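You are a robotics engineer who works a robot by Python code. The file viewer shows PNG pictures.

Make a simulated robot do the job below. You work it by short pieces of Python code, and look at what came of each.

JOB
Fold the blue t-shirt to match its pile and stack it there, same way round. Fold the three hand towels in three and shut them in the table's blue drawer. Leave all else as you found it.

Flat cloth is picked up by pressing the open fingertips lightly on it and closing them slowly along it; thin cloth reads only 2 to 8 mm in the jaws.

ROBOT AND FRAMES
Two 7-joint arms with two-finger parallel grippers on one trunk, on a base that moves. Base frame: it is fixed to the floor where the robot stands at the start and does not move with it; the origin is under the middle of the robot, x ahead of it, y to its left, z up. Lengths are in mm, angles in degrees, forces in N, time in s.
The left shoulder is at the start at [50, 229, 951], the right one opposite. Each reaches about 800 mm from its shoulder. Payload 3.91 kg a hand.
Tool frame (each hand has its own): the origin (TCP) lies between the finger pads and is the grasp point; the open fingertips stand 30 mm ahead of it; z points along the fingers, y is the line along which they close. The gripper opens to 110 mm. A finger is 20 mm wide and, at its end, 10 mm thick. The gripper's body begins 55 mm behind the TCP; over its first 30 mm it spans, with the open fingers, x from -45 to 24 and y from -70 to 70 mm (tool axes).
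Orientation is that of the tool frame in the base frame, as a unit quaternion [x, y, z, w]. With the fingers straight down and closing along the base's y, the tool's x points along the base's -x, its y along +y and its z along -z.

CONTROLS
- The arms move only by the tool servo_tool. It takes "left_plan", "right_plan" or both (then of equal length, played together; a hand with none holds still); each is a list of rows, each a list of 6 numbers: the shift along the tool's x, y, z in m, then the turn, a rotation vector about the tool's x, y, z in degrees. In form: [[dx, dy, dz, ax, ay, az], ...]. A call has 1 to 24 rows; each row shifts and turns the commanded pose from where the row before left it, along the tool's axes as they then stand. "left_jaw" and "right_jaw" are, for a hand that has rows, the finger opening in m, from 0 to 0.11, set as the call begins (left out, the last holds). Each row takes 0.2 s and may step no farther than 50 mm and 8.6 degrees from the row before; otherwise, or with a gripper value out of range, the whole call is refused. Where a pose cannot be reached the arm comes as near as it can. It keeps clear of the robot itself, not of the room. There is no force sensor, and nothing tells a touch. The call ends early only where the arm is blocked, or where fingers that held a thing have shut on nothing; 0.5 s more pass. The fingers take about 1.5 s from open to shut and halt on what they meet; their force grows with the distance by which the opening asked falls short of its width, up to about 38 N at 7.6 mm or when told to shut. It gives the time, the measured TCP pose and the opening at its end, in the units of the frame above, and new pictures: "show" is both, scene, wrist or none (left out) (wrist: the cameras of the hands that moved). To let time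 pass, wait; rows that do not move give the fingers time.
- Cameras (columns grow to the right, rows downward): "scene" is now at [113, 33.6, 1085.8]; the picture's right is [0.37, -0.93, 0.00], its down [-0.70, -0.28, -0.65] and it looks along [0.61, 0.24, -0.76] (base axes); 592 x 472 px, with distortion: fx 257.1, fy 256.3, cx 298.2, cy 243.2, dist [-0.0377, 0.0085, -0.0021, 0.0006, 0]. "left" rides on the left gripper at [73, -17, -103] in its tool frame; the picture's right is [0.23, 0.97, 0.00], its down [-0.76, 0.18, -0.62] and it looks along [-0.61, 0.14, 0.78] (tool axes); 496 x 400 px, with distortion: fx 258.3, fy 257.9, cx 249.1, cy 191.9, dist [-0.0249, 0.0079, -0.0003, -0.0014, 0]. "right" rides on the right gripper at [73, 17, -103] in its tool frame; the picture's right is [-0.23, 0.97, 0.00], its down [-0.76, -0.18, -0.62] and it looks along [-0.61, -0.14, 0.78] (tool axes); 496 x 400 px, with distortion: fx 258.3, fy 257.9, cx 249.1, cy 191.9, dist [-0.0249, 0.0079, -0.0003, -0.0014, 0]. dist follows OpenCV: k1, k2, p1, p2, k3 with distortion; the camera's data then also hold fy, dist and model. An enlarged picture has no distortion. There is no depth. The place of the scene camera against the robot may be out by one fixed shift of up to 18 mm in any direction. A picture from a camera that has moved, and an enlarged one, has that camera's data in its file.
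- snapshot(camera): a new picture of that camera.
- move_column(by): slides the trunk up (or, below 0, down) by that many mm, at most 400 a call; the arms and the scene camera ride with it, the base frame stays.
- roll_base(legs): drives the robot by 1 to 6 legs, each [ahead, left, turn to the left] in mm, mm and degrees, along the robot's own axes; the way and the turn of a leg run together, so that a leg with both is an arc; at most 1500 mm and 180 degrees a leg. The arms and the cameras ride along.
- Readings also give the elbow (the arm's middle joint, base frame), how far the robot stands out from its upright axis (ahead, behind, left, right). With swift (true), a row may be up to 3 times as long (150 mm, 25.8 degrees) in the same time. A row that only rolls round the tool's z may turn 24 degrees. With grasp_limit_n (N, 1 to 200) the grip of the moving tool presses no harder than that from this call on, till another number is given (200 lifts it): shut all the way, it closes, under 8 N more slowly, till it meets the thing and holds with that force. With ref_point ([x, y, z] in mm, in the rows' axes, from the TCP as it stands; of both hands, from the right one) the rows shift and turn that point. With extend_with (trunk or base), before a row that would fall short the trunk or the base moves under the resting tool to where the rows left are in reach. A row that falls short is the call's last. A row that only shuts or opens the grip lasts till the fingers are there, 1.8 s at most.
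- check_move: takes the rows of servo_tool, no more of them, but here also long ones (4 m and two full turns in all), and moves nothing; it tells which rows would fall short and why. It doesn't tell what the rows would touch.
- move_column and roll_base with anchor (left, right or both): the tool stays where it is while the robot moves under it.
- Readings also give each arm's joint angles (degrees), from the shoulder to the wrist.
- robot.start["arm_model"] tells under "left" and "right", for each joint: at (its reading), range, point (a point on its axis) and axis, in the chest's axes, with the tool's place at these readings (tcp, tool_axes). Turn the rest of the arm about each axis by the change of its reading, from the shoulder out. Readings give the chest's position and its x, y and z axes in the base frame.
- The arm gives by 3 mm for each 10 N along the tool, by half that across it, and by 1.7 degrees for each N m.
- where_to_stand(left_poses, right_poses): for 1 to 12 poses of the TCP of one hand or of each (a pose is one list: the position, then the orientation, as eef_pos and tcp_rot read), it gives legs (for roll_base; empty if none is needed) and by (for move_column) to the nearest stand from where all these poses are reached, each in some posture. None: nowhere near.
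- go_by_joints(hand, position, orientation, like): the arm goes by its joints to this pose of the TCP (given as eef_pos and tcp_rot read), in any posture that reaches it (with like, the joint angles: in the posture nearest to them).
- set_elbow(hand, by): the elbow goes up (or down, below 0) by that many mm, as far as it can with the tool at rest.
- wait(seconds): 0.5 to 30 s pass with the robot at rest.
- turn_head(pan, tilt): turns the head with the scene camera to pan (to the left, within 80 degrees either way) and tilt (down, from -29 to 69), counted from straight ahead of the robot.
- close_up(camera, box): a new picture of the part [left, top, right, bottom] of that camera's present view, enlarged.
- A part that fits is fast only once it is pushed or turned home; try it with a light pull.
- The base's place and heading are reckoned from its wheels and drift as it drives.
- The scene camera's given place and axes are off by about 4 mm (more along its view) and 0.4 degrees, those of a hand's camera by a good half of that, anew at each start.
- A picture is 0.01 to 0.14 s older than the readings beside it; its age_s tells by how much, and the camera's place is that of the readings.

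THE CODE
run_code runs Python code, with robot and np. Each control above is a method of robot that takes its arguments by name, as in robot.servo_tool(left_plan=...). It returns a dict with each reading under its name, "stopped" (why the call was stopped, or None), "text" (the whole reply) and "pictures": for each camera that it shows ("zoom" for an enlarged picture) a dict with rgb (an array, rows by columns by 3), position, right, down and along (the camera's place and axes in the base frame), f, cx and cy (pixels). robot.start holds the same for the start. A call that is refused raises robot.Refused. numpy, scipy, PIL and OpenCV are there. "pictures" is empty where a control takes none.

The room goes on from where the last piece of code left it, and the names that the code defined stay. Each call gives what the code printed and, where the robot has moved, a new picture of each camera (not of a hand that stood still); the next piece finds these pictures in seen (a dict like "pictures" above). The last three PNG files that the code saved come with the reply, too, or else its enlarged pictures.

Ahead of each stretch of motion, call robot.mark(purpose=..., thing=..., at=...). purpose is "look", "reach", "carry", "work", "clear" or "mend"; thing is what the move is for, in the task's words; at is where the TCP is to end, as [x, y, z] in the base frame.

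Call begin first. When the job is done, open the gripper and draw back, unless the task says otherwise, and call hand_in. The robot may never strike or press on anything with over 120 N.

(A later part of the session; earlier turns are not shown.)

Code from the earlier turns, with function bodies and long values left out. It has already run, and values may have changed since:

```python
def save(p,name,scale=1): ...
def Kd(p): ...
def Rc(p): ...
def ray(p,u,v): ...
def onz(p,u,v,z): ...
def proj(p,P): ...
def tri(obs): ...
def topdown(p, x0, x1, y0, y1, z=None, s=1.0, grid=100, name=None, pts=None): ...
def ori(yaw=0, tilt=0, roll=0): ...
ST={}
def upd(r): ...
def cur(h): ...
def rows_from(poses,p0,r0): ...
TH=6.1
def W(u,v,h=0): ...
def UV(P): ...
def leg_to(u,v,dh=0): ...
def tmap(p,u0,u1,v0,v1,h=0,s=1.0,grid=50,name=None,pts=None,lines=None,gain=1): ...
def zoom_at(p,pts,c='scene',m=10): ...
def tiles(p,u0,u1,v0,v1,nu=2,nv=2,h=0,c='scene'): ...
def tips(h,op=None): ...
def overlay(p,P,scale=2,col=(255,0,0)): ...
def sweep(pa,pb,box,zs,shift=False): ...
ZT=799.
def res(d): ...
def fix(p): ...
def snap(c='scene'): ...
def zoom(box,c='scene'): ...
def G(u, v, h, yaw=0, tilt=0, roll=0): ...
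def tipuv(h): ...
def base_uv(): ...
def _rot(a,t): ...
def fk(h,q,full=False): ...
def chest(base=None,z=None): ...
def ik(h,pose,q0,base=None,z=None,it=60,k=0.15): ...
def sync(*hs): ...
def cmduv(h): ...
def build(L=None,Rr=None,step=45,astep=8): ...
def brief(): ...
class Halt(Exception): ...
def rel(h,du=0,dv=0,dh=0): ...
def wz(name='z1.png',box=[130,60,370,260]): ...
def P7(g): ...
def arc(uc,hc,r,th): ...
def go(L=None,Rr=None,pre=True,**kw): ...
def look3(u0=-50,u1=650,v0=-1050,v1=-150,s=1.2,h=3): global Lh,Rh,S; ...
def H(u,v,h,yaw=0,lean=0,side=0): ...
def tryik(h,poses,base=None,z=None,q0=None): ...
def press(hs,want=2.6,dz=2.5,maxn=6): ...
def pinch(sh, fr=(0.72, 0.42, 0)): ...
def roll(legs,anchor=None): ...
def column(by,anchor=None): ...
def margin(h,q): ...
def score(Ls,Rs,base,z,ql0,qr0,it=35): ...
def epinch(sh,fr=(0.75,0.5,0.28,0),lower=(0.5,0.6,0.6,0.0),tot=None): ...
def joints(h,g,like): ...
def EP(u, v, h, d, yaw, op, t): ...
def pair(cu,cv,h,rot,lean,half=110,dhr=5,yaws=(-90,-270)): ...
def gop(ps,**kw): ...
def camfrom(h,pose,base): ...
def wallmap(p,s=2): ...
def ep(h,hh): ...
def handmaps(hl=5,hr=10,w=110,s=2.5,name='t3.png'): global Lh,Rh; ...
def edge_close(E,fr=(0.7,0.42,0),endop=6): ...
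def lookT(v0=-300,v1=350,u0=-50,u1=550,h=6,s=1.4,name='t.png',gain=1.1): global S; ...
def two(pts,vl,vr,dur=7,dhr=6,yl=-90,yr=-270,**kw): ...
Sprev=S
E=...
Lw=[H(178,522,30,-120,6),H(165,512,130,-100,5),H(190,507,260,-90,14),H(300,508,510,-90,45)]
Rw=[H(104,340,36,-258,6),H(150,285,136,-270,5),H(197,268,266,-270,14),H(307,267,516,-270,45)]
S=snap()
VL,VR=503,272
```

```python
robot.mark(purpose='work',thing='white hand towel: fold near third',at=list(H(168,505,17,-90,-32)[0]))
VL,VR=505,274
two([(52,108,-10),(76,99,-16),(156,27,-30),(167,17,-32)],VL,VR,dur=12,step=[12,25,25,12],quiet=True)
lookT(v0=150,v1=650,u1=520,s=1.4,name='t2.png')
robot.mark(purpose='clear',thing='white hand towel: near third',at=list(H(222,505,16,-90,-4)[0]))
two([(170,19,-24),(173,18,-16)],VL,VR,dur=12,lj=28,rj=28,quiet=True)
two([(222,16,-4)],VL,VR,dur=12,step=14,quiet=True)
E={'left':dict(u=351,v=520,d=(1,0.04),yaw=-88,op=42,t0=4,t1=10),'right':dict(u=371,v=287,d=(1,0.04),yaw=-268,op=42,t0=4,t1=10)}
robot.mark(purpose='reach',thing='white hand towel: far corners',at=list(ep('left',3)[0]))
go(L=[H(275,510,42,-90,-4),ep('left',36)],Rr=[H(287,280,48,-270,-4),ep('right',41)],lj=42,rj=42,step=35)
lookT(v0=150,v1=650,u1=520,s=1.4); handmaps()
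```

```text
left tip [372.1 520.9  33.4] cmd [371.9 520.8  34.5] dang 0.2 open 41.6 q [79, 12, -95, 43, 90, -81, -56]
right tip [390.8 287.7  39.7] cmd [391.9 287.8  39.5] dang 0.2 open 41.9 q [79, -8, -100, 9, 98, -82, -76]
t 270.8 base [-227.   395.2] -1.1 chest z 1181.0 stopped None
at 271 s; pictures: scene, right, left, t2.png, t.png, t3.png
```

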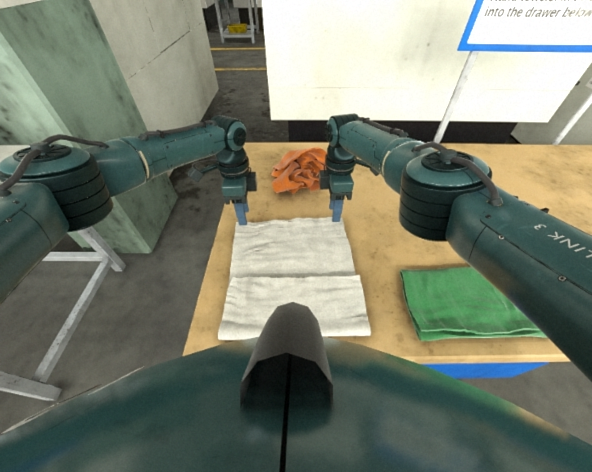

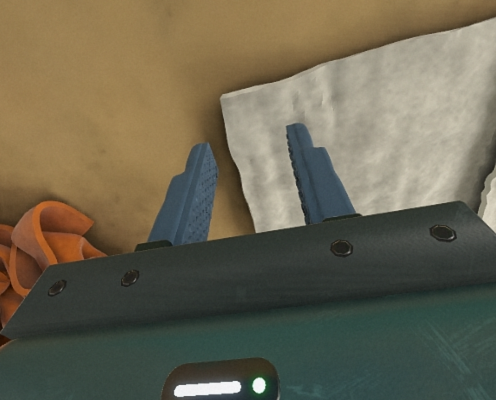

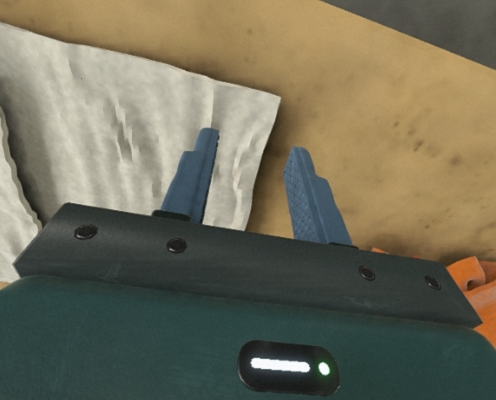

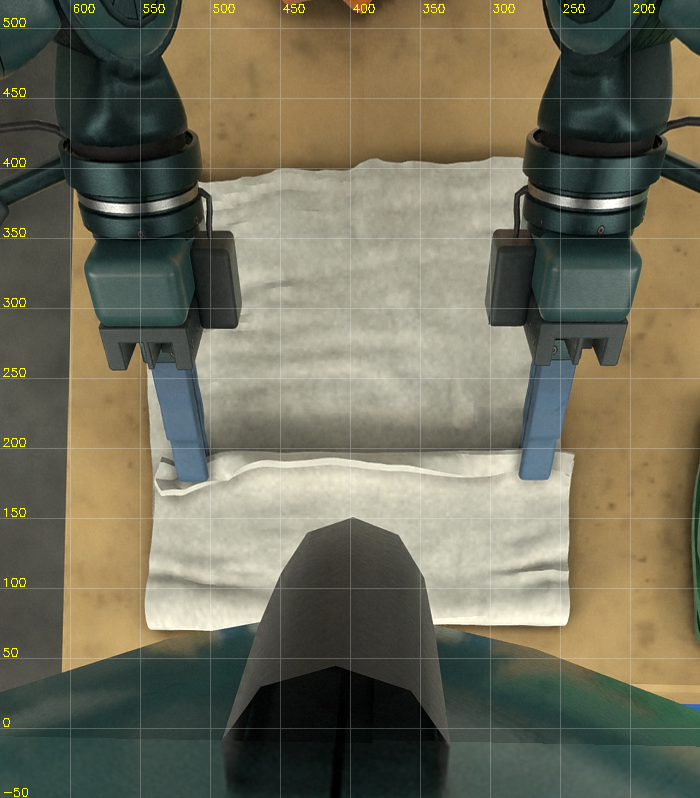

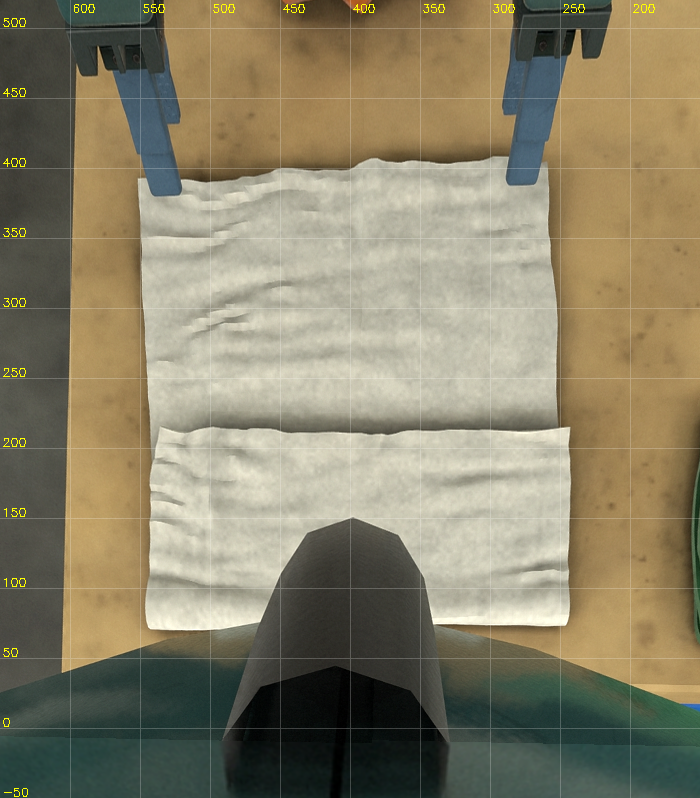

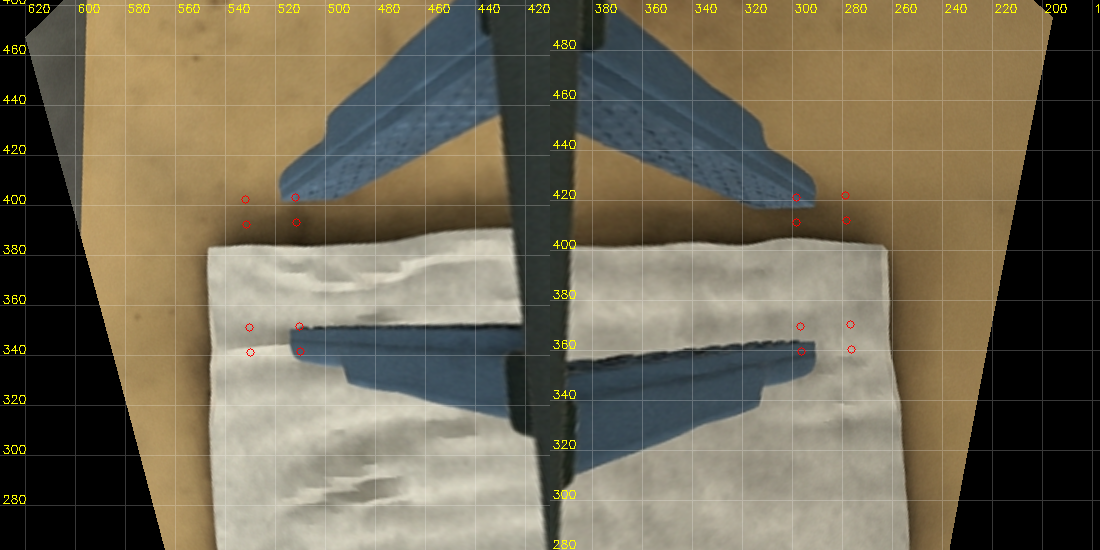

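```python
roll([[22,0,0]],anchor='both')
dv=tipuv('left')-np.array([372.1,520.9,33.4]); print(dv)
E['left'].update(u=348+dv[0],v=519+dv[1]);E['right'].update(u=368+dv[0],v=289+dv[1])
go(L=[ep('left',14),ep('left',-2)],Rr=[ep('right',19),ep('right',5.5)],step=[20,7],quiet=True)
press(['left','right'],want=3)
edge_close(E)
assert 2<ST['left_opening']<12 and 2<ST['right_opening']<12
robot.mark(purpose='work',thing='white hand towel: fold far third',at=list(H(104,510,23,-90,30)[0]))
a,b=dv[:2]
Lw=[H(u+a,v+b,h,-89,ln) for u,v,h,ln in [(337,519,16,-6),(232,514,108,8),(207,513,108,14),(116,510,32,28),(104,510,23,30)]]
Rw=[H(u+a,v+b,h,-269,ln) for u,v,h,ln in [(357,289,22,-6),(246,285,119,8),(219,284,119,14),(123,281,38,28),(111,281,29,30)]]
go(L=Lw,Rr=Rw,step=[10,28,26,26,12])
lookT(v0=150,v1=650,u1=520,s=1.4); wz(box=[0,0,496,280])
```

```text
[2.3 0.1 0.5]
{'left': (np.float64(-1.0), np.float64(-3.5)), 'right': (np.float64(8.6), np.float64(4.0))}
left tip [353.7 518.9  -0.5] cmd [353.3 519.2  -2.5] dang 0.3 open 4.2 q [75, 15, -94, 48, 90, -82, -53]
right tip [373.9 289.8   8. ] cmd [373.3 289.2   5. ] dang 0.7 open 6.2 q [77, 0, -102, 28, 99, -82, -66]
t 277.8 base [-202.6  392.5] -1.3 chest z 1180.9 stopped None
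left tip [106.5 510.4  23.1] cmd [106.3 510.1  23. ] dang 0.3 open 4.1 q [69, 37, -117, 140, 21, -92, 25]
right tip [112.7 281.3  30. ] cmd [113.3 281.1  29. ] dang 0.1 open 5.5 q [82, 28, -126, 138, 28, -86, 32]
t 282.8 base [-202.6  392.5] -1.3 chest z 1180.2 stopped None
at 283 s; pictures: scene, right, left, t.png, z1.png
```

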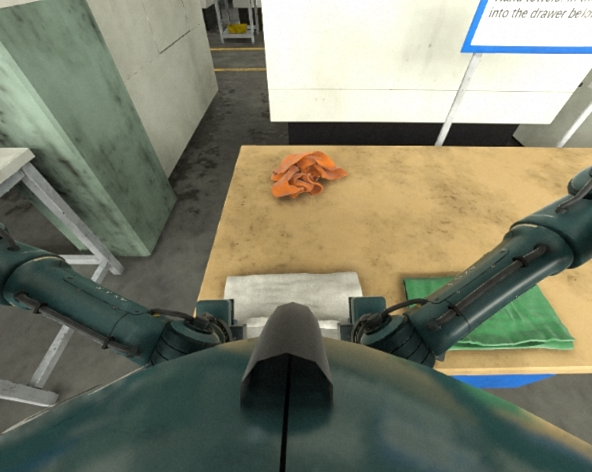

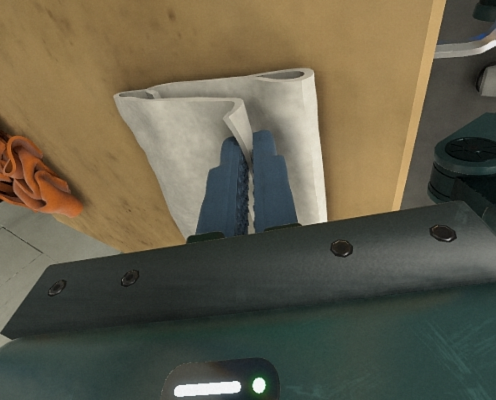

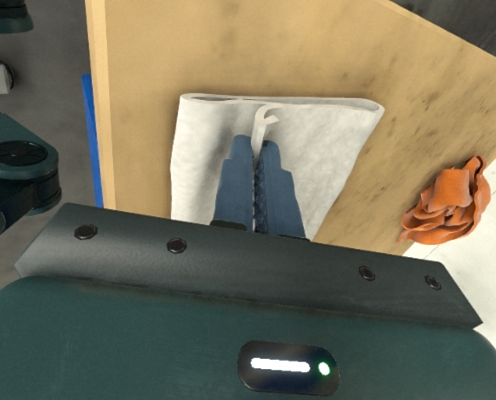

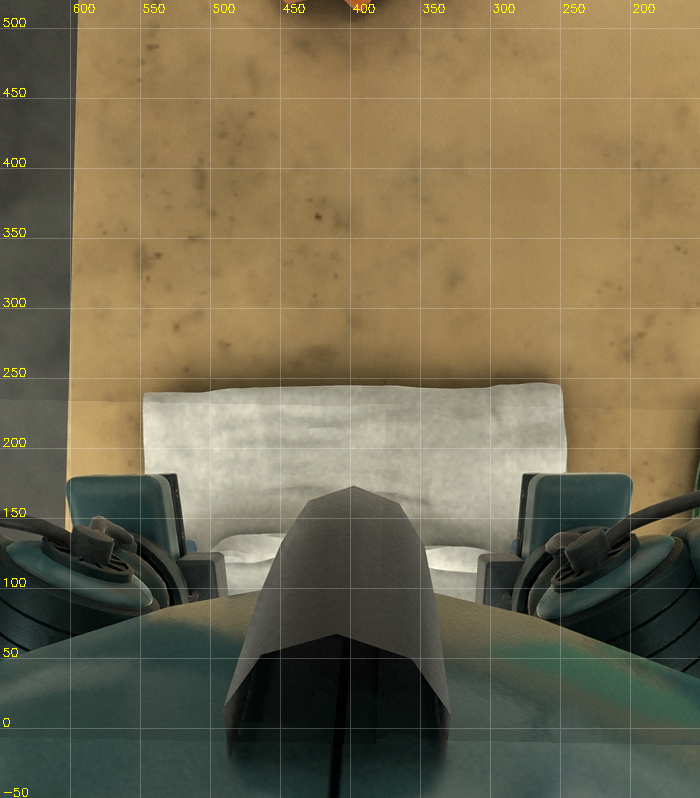

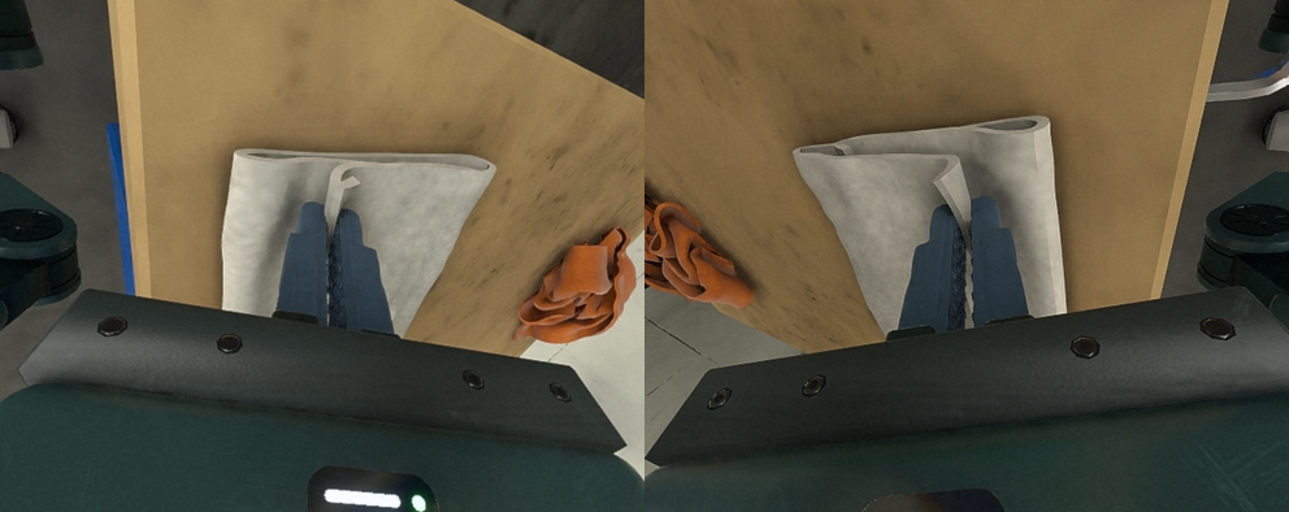

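```python
two([(100,22,29)],510,281,yl=-89,yr=-269,quiet=True)
robot.mark(purpose='clear',thing='white hand towel',at=list(H(130,580,170,-60,0)[0]))
two([(97,25,22),(94,24,14)],510,281,lj=28,rj=28,quiet=True)
two([(50,21,0)],510,281,step=14,quiet=True)
go(L=[H(55,514,60,-88,-6),H(150,590,170,-70,0)],Rr=[H(60,279,66,-272,-6),H(150,180,175,-290,0)],step=[25,40])
lookT(v0=100,v1=680,u1=850,s=1.2,h=4)
Zo1=zoom_at(S,[(490,200,0),(490,480,0),(740,200,70),(740,480,70)],m=4); save(Zo1,'z2.png',2)
Lh=snap('left');Rh=snap('right')
```

```text
left tip [149.4 589.9 170.1] cmd [150. 590. 170.] dang 0.4 open 28.0 q [91, 58, -90, 129, 92, -91, 2]
right tip [149.4 180.2 175.4] cmd [150. 180. 175.] dang 0.3 open 28.4 q [107, 56, -106, 127, 96, -83, -2]
t 288.1 base [-202.6  392.5] -1.3 chest z 1180.1 stopped None
at 288 s; pictures: scene, right, left, t.png, z2.png
```

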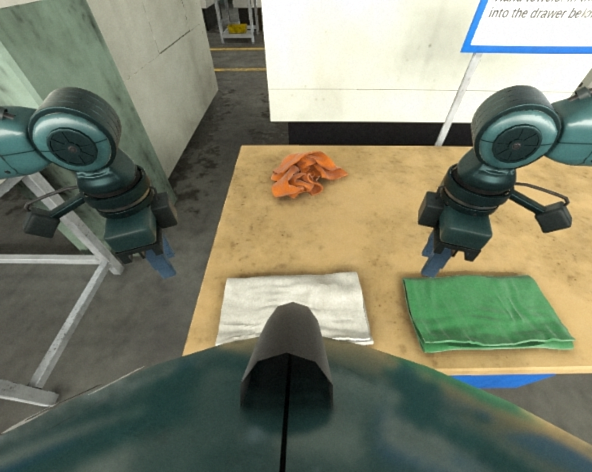

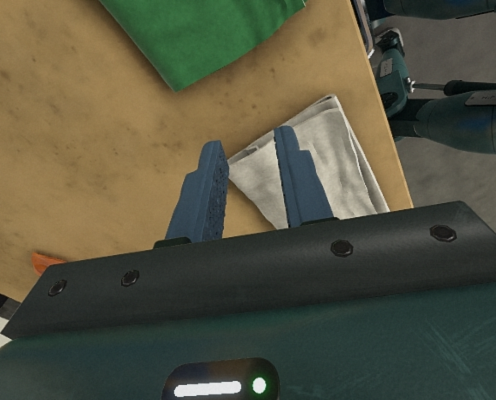

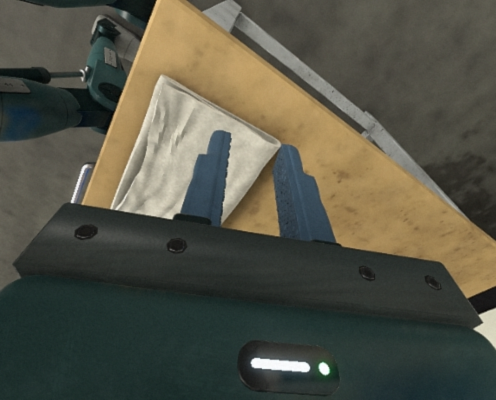

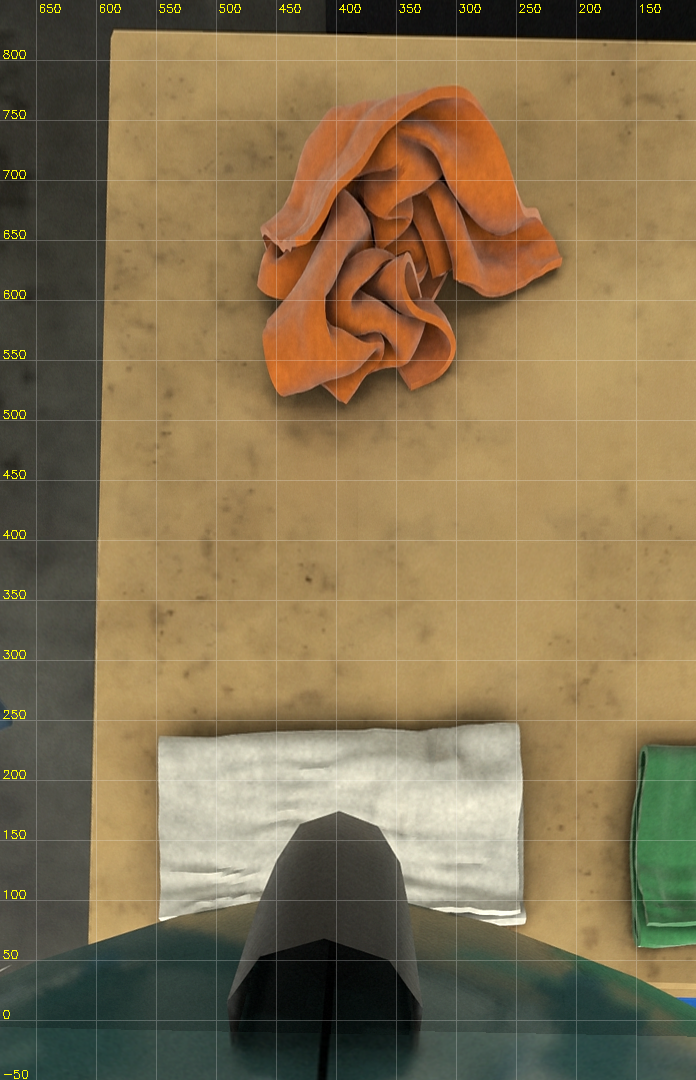

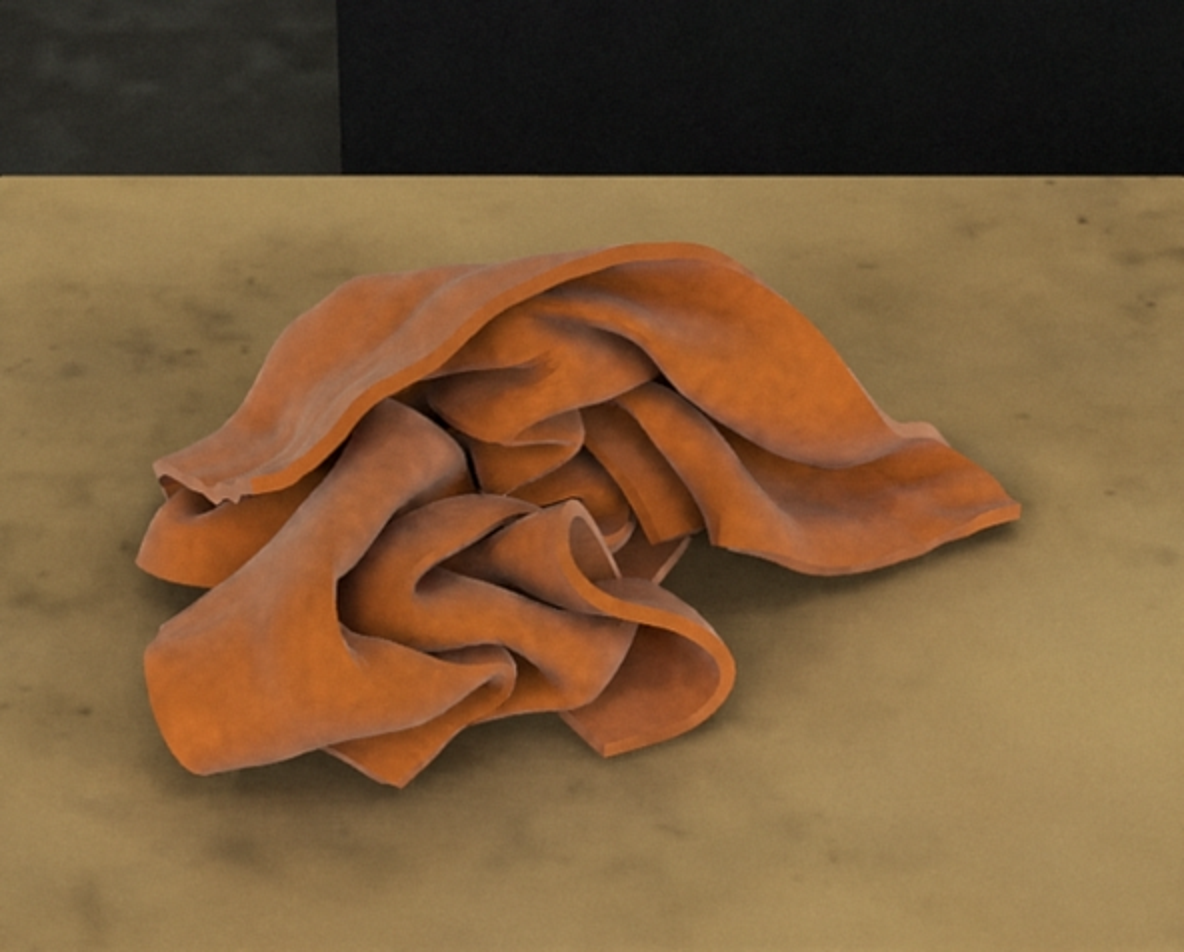

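```python
for nm,a,b in [('C1',(238,498),(214.5,194)),('C2',(1020,512),(283.5,196.5)),('arch',(660,245),(249,171.5)),('C3',(607,755),(240,212))]:
    X,e=tri([(Zo1,a[0]/2,a[1]/2),(Sprev,*b)]); print(nm,UV(X),e)
for ln,yaw in ((45,0),(55,180)):
    r=robot.where_to_stand(left_poses=[P7(H(615,445,20,yaw,ln))],right_poses=[P7(H(636,228,6,yaw,ln))]); print(r['text'])
for B,z in [((-150,340,-1),1181),((-150,340,-1),1100),((-135,340,-1),1100),((-150,340,-1),1030)]:
    for ln,yaw in ((45,0),(55,-180),(60,-180)):
        print(B,z,ln,round(score([H(615,445,20,yaw,ln)],[],B,z,[70,20,-80,50,20,-50,30 if yaw==0 else -120],None),1),round(score([],[H(636,228,6,yaw,ln)],B,z,None,[70,20,-80,50,20,-50,30 if yaw==0 else -120]),1))
```

```text
C1 [576.3 433.1  38.6] [9.2, 9.2]
C2 [630.  213.    5.9] [0.8, 0.8]
arch [624.1 321.6  93.8] [0.7, 0.7]
C3 [533.8 336.5  -2.7] [0.2, 0.2]
legs: [[600.0, 525.0, 0.0], [0.0, 0.0, -60.0]]
by: -200.0
legs: None
by: None
(-150, 340, -1) 1181 45 5.6 -48.5
(-150, 340, -1) 1181 55 17.1 -39.3
(-150, 340, -1) 1181 60 19.0 -55.3
(-150, 340, -1) 1100 45 24.7 -10.5
(-150, 340, -1) 1100 55 33.7 14.8
(-150, 340, -1) 1100 60 36.1 18.7
(-135, 340, -1) 1100 45 32.7 13.4
(-135, 340, -1) 1100 55 39.4 24.9
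(-135, 340, -1) 1100 60 40.3 27.7
(-150, 340, -1) 1030 45 31.0 11.3
(-150, 340, -1) 1030 55 39.6 26.0
(-150, 340, -1) 1030 60 40.9 30.0
at 288 s; pictures: scene
```

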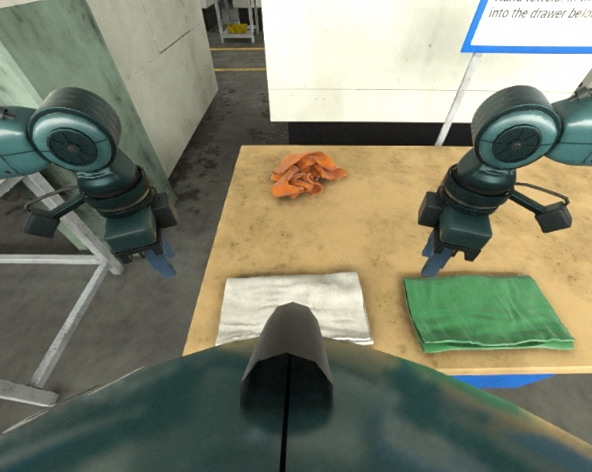

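```python
def wts(Ls=None,Rs=None):
    a={}
    if Ls: a['left_poses']=[P7(p) for p in Ls]
    if Rs: a['right_poses']=[P7(p) for p in Rs]
    r=robot.where_to_stand(**a)
    if r['legs'] is None: return None
    x,y,hd=ST['robot x, y, heading']
    for l in r['legs']:
        t=np.radians(hd); x+=l[0]*np.cos(t)-l[1]*np.sin(t); y+=l[0]*np.sin(t)+l[1]*np.cos(t); hd+=l[2]
    return UV([x,y]).round(),round(hd-TH),ST['chest position'][2]+r['by']
for u in (440,470,490):
    for v in (0,150,300):
        print(u,v,wts([H(u,v+229,60,0,0)],[H(u,v-229,60,0,0)]))
for ln,yaw in ((45,0),(55,-180),(65,-180)):
    print(ln,'R',wts(None,[H(632,228,6,yaw,ln)]),'L',wts([H(632,228,6,yaw,ln)],None),'C1',wts([H(590,440,25,yaw,ln)]))
```

```text
440 0 None
440 150 None
440 300 None
470 0 None
470 150 None
470 300 None
490 0 None
490 150 None
490 300 None
45 R (array([-204.,  317.]), 59, 880.0999999999999) L (array([-204.,  317.]), -61, 880.0999999999999) C1 (array([-204.,  317.]), -31, 880.0999999999999)
55 R (array([-204.,  317.]), 59, 880.0999999999999) L (array([-204.,  317.]), -61, 880.0999999999999) C1 (array([-204.,  317.]), -31, 880.0999999999999)
65 R (array([-204.,  317.]), 29, 880.0999999999999) L (array([-208.,  168.]), -31, 880.0999999999999) C1 (array([-204.,  317.]), -16, 980.0999999999999)
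at 288 s; pictures: scene
```

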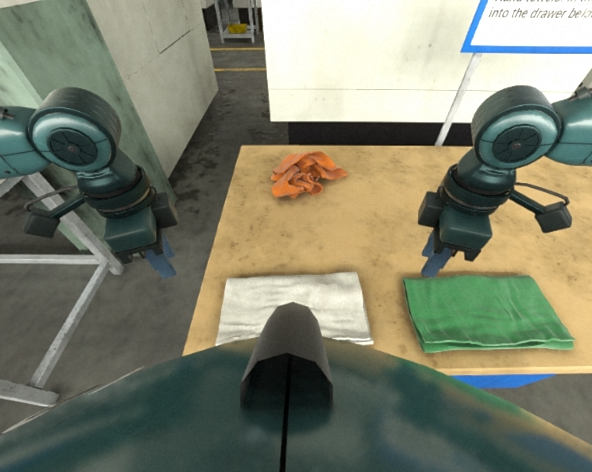

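```python
def legs_via(pts):
    keep=list(ST['robot x, y, heading']); out=[]
    for u,v,dh in pts:
        out.append(leg_to(u,v,dh)); p=W(u,v); ST['robot x, y, heading']=[p[0],p[1],TH+dh]
    ST['robot x, y, heading']=keep; return out
robot.mark(purpose='reach',thing='orange hand towel',at=list(W(720,480,170)))
lg=legs_via([(-180,900,-25),(520,840,-91)]); print(lg)
roll(lg); brief()
S=snap(); Zo2=zoom_at(S,[(490,200,0),(490,490,0),(720,200,90),(720,490,60)],m=8); save(Zo2,'z2.png',2)
tmap([S,Zo2],200,880,100,680,h=4,s=1.3,name='t.png');
```

```text
[[-94.08656022441791, 502.96473156910827, -23.7], [446.0836126941273, 594.1471902419788, -66.0]]
ROLL STOPPED time: 290.8
left_eef_pos: [559.7, 613.5, 999.2]
left_tcp_rot: [0.536, 0.844, -0.003, 0.001]
left_opening: 28.0
left_joint angles: [91.4, 58.0, -89.6, 128.9, 91.8, -90.6, 1.7]
left_elbow: [421.9, 880.9, 1185.0]
right_eef_pos: [598.8, 205.6, 1004.1]
right_tcp_rot: [-0.614, 0.79, -0.001, -0.002]
right_opening: 28.4
right_joint angles: [106.7, 56.4, -106.0, 127.1, 96.3, -83.2, -2.3]
right_elbow: [496.1, -73.9, 1229.0]
trunk travel left (down, up): [-400.0, 103.0]
robot x, y, heading: [227.4, 385.7, 4.5]
stands out: [420.0, 300.0, 540.0, 540.0]
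chest position: [228.8, 383.8, 1179.9]
chest axes: [[0.9971, 0.0766, 0.0], [-0.0766, 0.9971, 0.0], [0.0, 0.0, 1.0]]
head pan, tilt: [0.0, 50.0]
stopped in leg 1: the robot was blocked (the scanner: something stands in the base's way); the commanded pose is now the measured one
left tip [149.3 600.8 170.2] cmd [149.3 600.8 170.2] dang 0.0 open 28.0 q [91, 58, -90, 129, 92, -91, 2]
right tip [144.9 191.2 175.1] cmd [144.9 191.2 175.1] dang 0.0 open 28.4 q [107, 56, -106, 127, 96, -83, -2]
t 290.8 base [-205.2  409.8] -1.6 chest z 1179.9 stopped stopped in leg 1: the robot was blocked (the scanner: something stands in the base's way); the commanded pose is now the measured one
at 291 s; pictures: scene, right, left, z2.png, t.png
```

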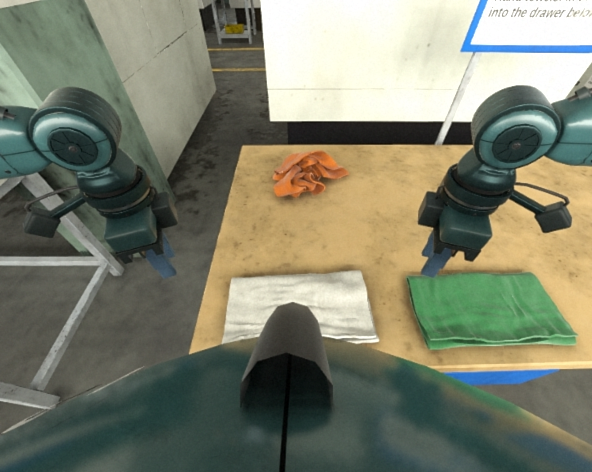

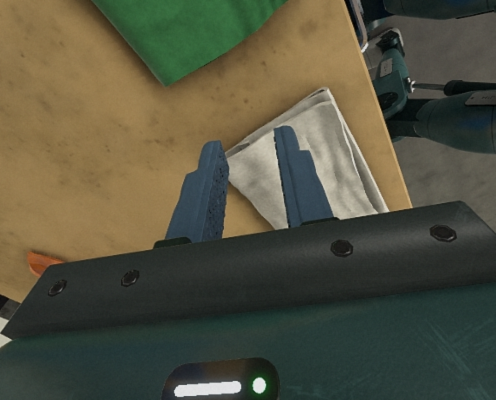

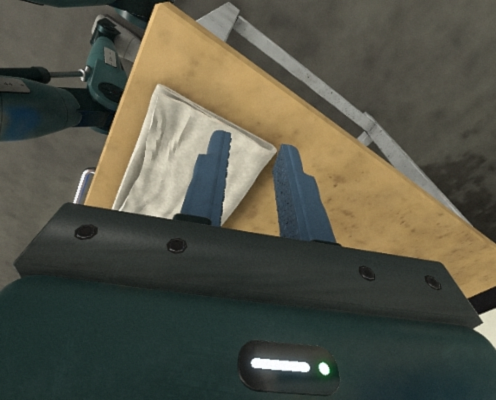

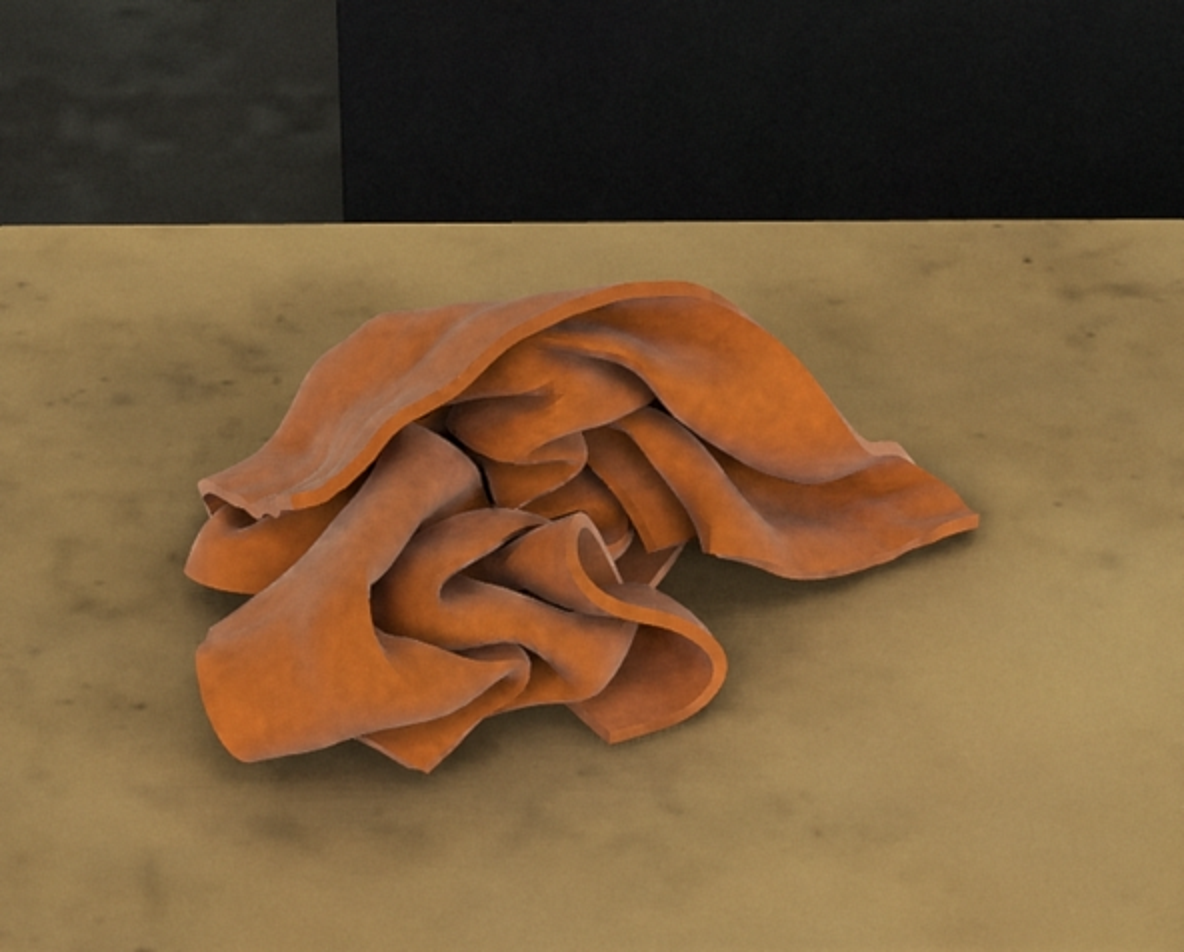

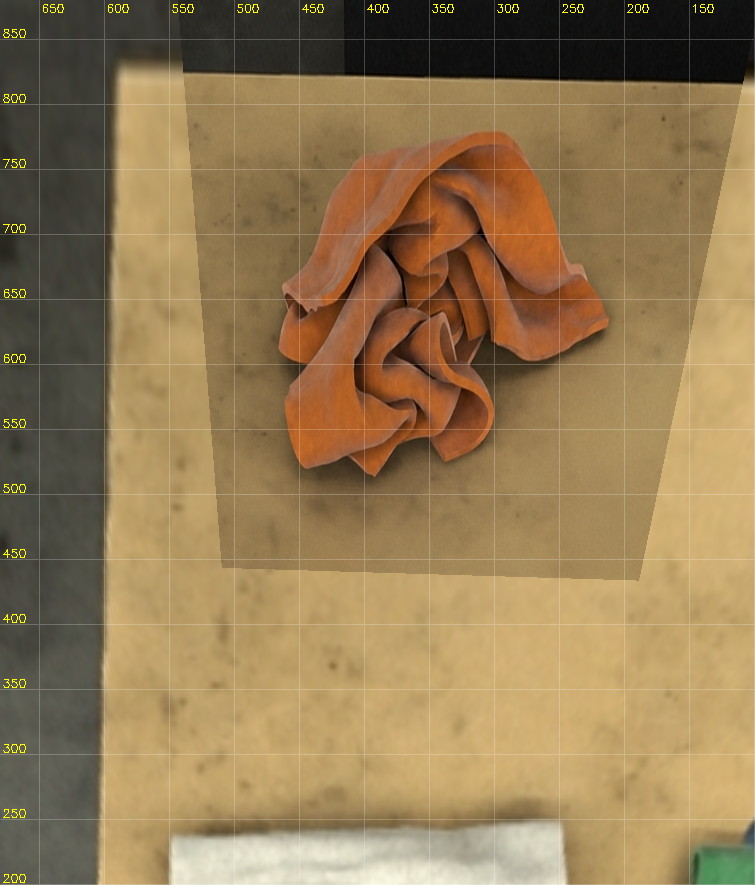

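```python
S=snap('scene')
from PIL import Image
Image.fromarray(S['rgb']).resize((1184,944)).save('s.png')
```

```text
at 291 s; pictures: s.png
```

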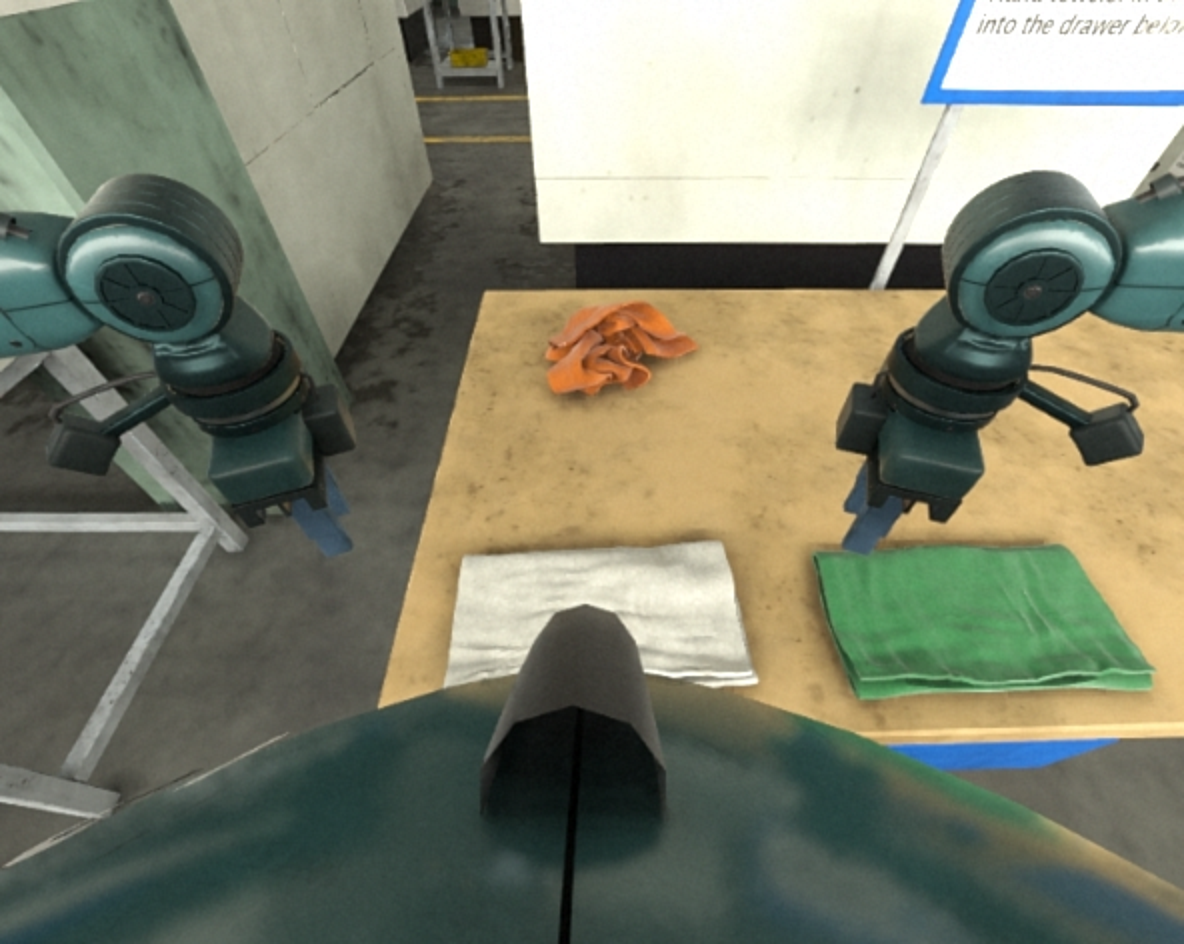

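```python
Z=zoom([255,135,365,215]); Image.fromarray(Z['rgb']).save('z.png'); print(Z['rgb'].shape)
print({k:v for k,v in ST.items() if k not in('text','pictures')})
```

```text
(476, 592, 3)
{'stopped': "stopped in leg 1: the robot was blocked (the scanner: something stands in the base's way); the commanded pose is now the measured one", 'time': 290.8, 'left_eef_pos': [559.7, 613.5, 999.2], 'left_tcp_rot': [0.536, 0.844, -0.003, 0.001], 'left_opening': 28.0, 'left_joint angles': [91.4, 58.0, -89.6, 128.9, 91.8, -90.6, 1.7], 'left_elbow': [421.9, 880.9, 1185.0], 'right_eef_pos': [598.8, 205.6, 1004.1], 'right_tcp_rot': [-0.614, 0.79, -0.001, -0.002], 'right_opening': 28.4, 'right_joint angles': [106.7, 56.4, -106.0, 127.1, 96.3, -83.2, -2.3], 'right_elbow': [496.1, -73.9, 1229.0], 'trunk travel left (down, up)': [-400.0, 103.0], 'robot x, y, heading': [227.4, 385.7, 4.5], 'stands out': [420.0, 300.0, 540.0, 540.0], 'chest position': [228.8, 383.8, 1179.9], 'chest axes': [[0.9971, 0.0766, 0.0], [-0.0766, 0.9971, 0.0], [0.0, 0.0, 1.0]], 'head pan, tilt': [0.0, 50.0], 'arm_model': {'left': {'at': [-23.69, 125.26, 33.9, 110.22, 122.03, -84.16, 35.83], 'range': [[-66.0, 170.0], [-23.0, 147.0], [-147.0, 147.0], [2.0, 144.0], [-164.0, 164.0], [-115.0, 115.0], [-172.0, 172.0]], 'point': [[50.0, 164.6, 0.0], [50.0, 229.0, 0.0], [71.6, 304.9, 49.2], [140.8, 475.7, 165.5], [228.9, 432.7, 166.0], [393.1, 313.5, 144.7], [392.9, 313.4, 89.7]], 'axis': [[0.0, -1.0, 0.0], [0.9157, 0.0, -0.4019], [-0.232, -0.8166, -0.5286], [0.2384, 0.4791, -0.8448], [-0.8048, 0.5843, 0.1043], [-0.5873, -0.8094, 0.0031], [0.0039, 0.001, 1.0]], 'slides': [False, False, False, False, False, False, False], 'tcp': [392.3, 313.3, -45.3], 'tool_axes': [[-1.0, 0.0023, 0.0039], [0.0023, 1.0, -0.0011], [-0.0039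, -0.001, -1.0]]}, 'right': {'at': [109.91, 21.16, -87.25, 96.41, -70.7, 97.36, -103.2], 'range': [[-66.0, 170.0], [-23.0, 147.0], [-147.0, 147.0], [2.0, 144.0], [-164.0, 164.0], [-115.0, 115.0], [-172.0, 172.0]], 'point': [[50.0, -164.6, 0.0], [50.0, -229.0, 0.0], [131.5, -262.6, 29.5], [328.3, -322.3, 101.8], [367.8, -234.7, 121.1], [413.2, -37.6, 147.9], [413.7, -37.5, 92.9]], 'axis': [[0.0, -1.0, 0.0], [0.3406, 0.0, -0.9402], [0.8768, -0.361, 0.3176], [-0.3565, -0.0448, 0.9332], [0.2227, 0.966, 0.1314], [-0.9742, 0.2256, -0.0071], [0.0077, 0.0017, -1.0]], 'slides': [False, False, False, False, False, False, False], 'tcp': [414.7, -37.3, -42.1], 'tool_axes': [[-1.0, -0.0028, -0.0077], [-0.0029, 1.0, 0.0017], [0.0077, 0.0017, -1.0]]}}, 'taken': '', "left joints allow a turn about the tool's z of": [170.0, -170.0], "right joints allow a turn about the tool's z of": [170.0, -170.0], 'left hand out of reach, approached as far as the arm can': 'row 11 (row 11: joint 4 at its end (1 is at the shoulder); short by 9.0 mm and 0.0 degrees)', 'stopped in row 1 (left hand)': 'the held thing left the tool; the commanded pose is now the measured one', 'stopped in leg 1': "the robot was blocked (the scanner: something stands in the base's way); the commanded pose is now the measured one"}
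at 291 s; pictures: z.png
```

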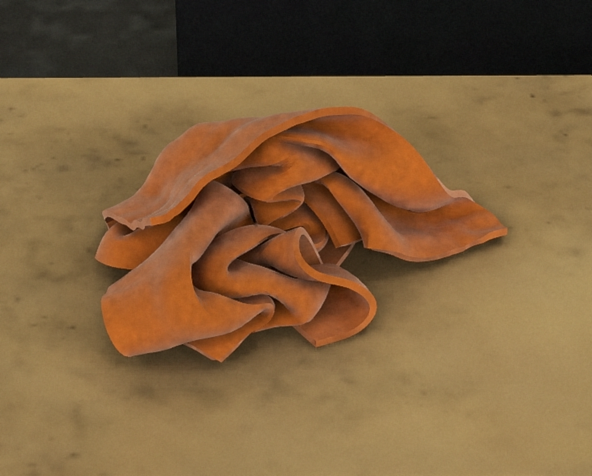

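```python
robot.mark(purpose='reach',thing="the blue drawer's handle",at=[float(x) for x in W(0,147,692-ZT)])
r=roll([leg_to(-470,380,-0.85)])
brief()
r=upd(robot.turn_head(pan=-15,tilt=50))
S=snap(); save(S,'s.png',2)
```

```text
left tip [-121.2  572.4  170.1] cmd [-121.2  572.4  170.1] dang 0.0 open 28.0 q [91, 58, -90, 129, 92, -91, 2]
right tip [-122.7  162.8  175.6] cmd [-122.7  162.8  175.6] dang 0.0 open 28.4 q [107, 56, -106, 127, 96, -83, -2]
t 293.0 base [-472.5  376.2] -1.4 chest z 1180.1 stopped None
at 294 s; pictures: scene, right, left, s.png
```

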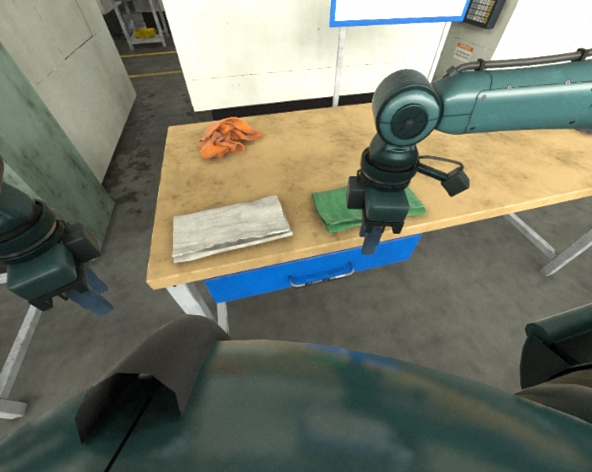

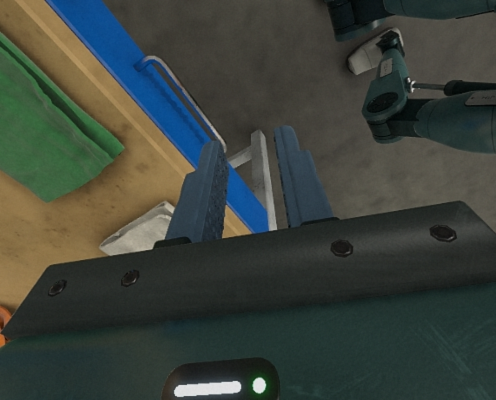

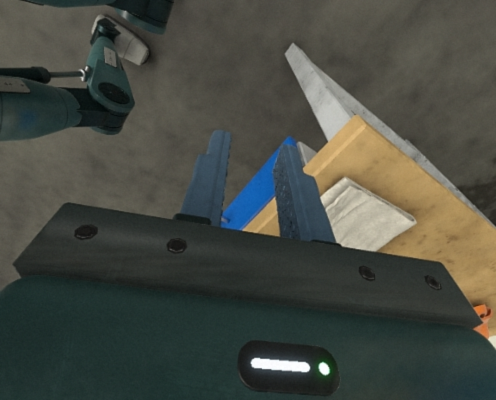

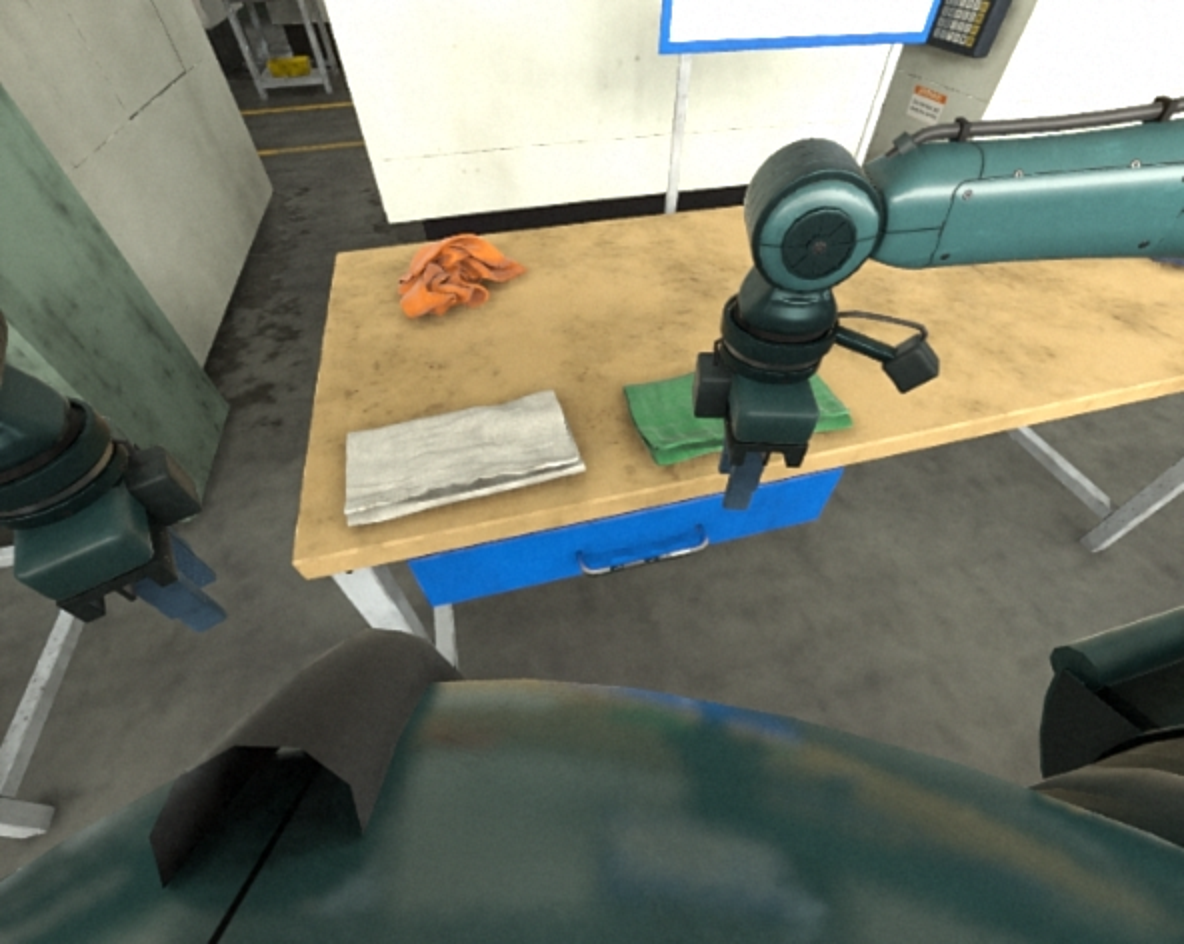

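```python
Z1=zoom([270,240,380,310]); Z2=zoom([120,35,250,165],'right')
save(Z1,'z1.png',2); save(Z2,'z2.png',2); print(Z1['rgb'].shape,Z2['rgb'].shape)
```

```text
(476, 592, 3) (394, 496, 3)
at 294 s; pictures: z1.png, z2.png
```

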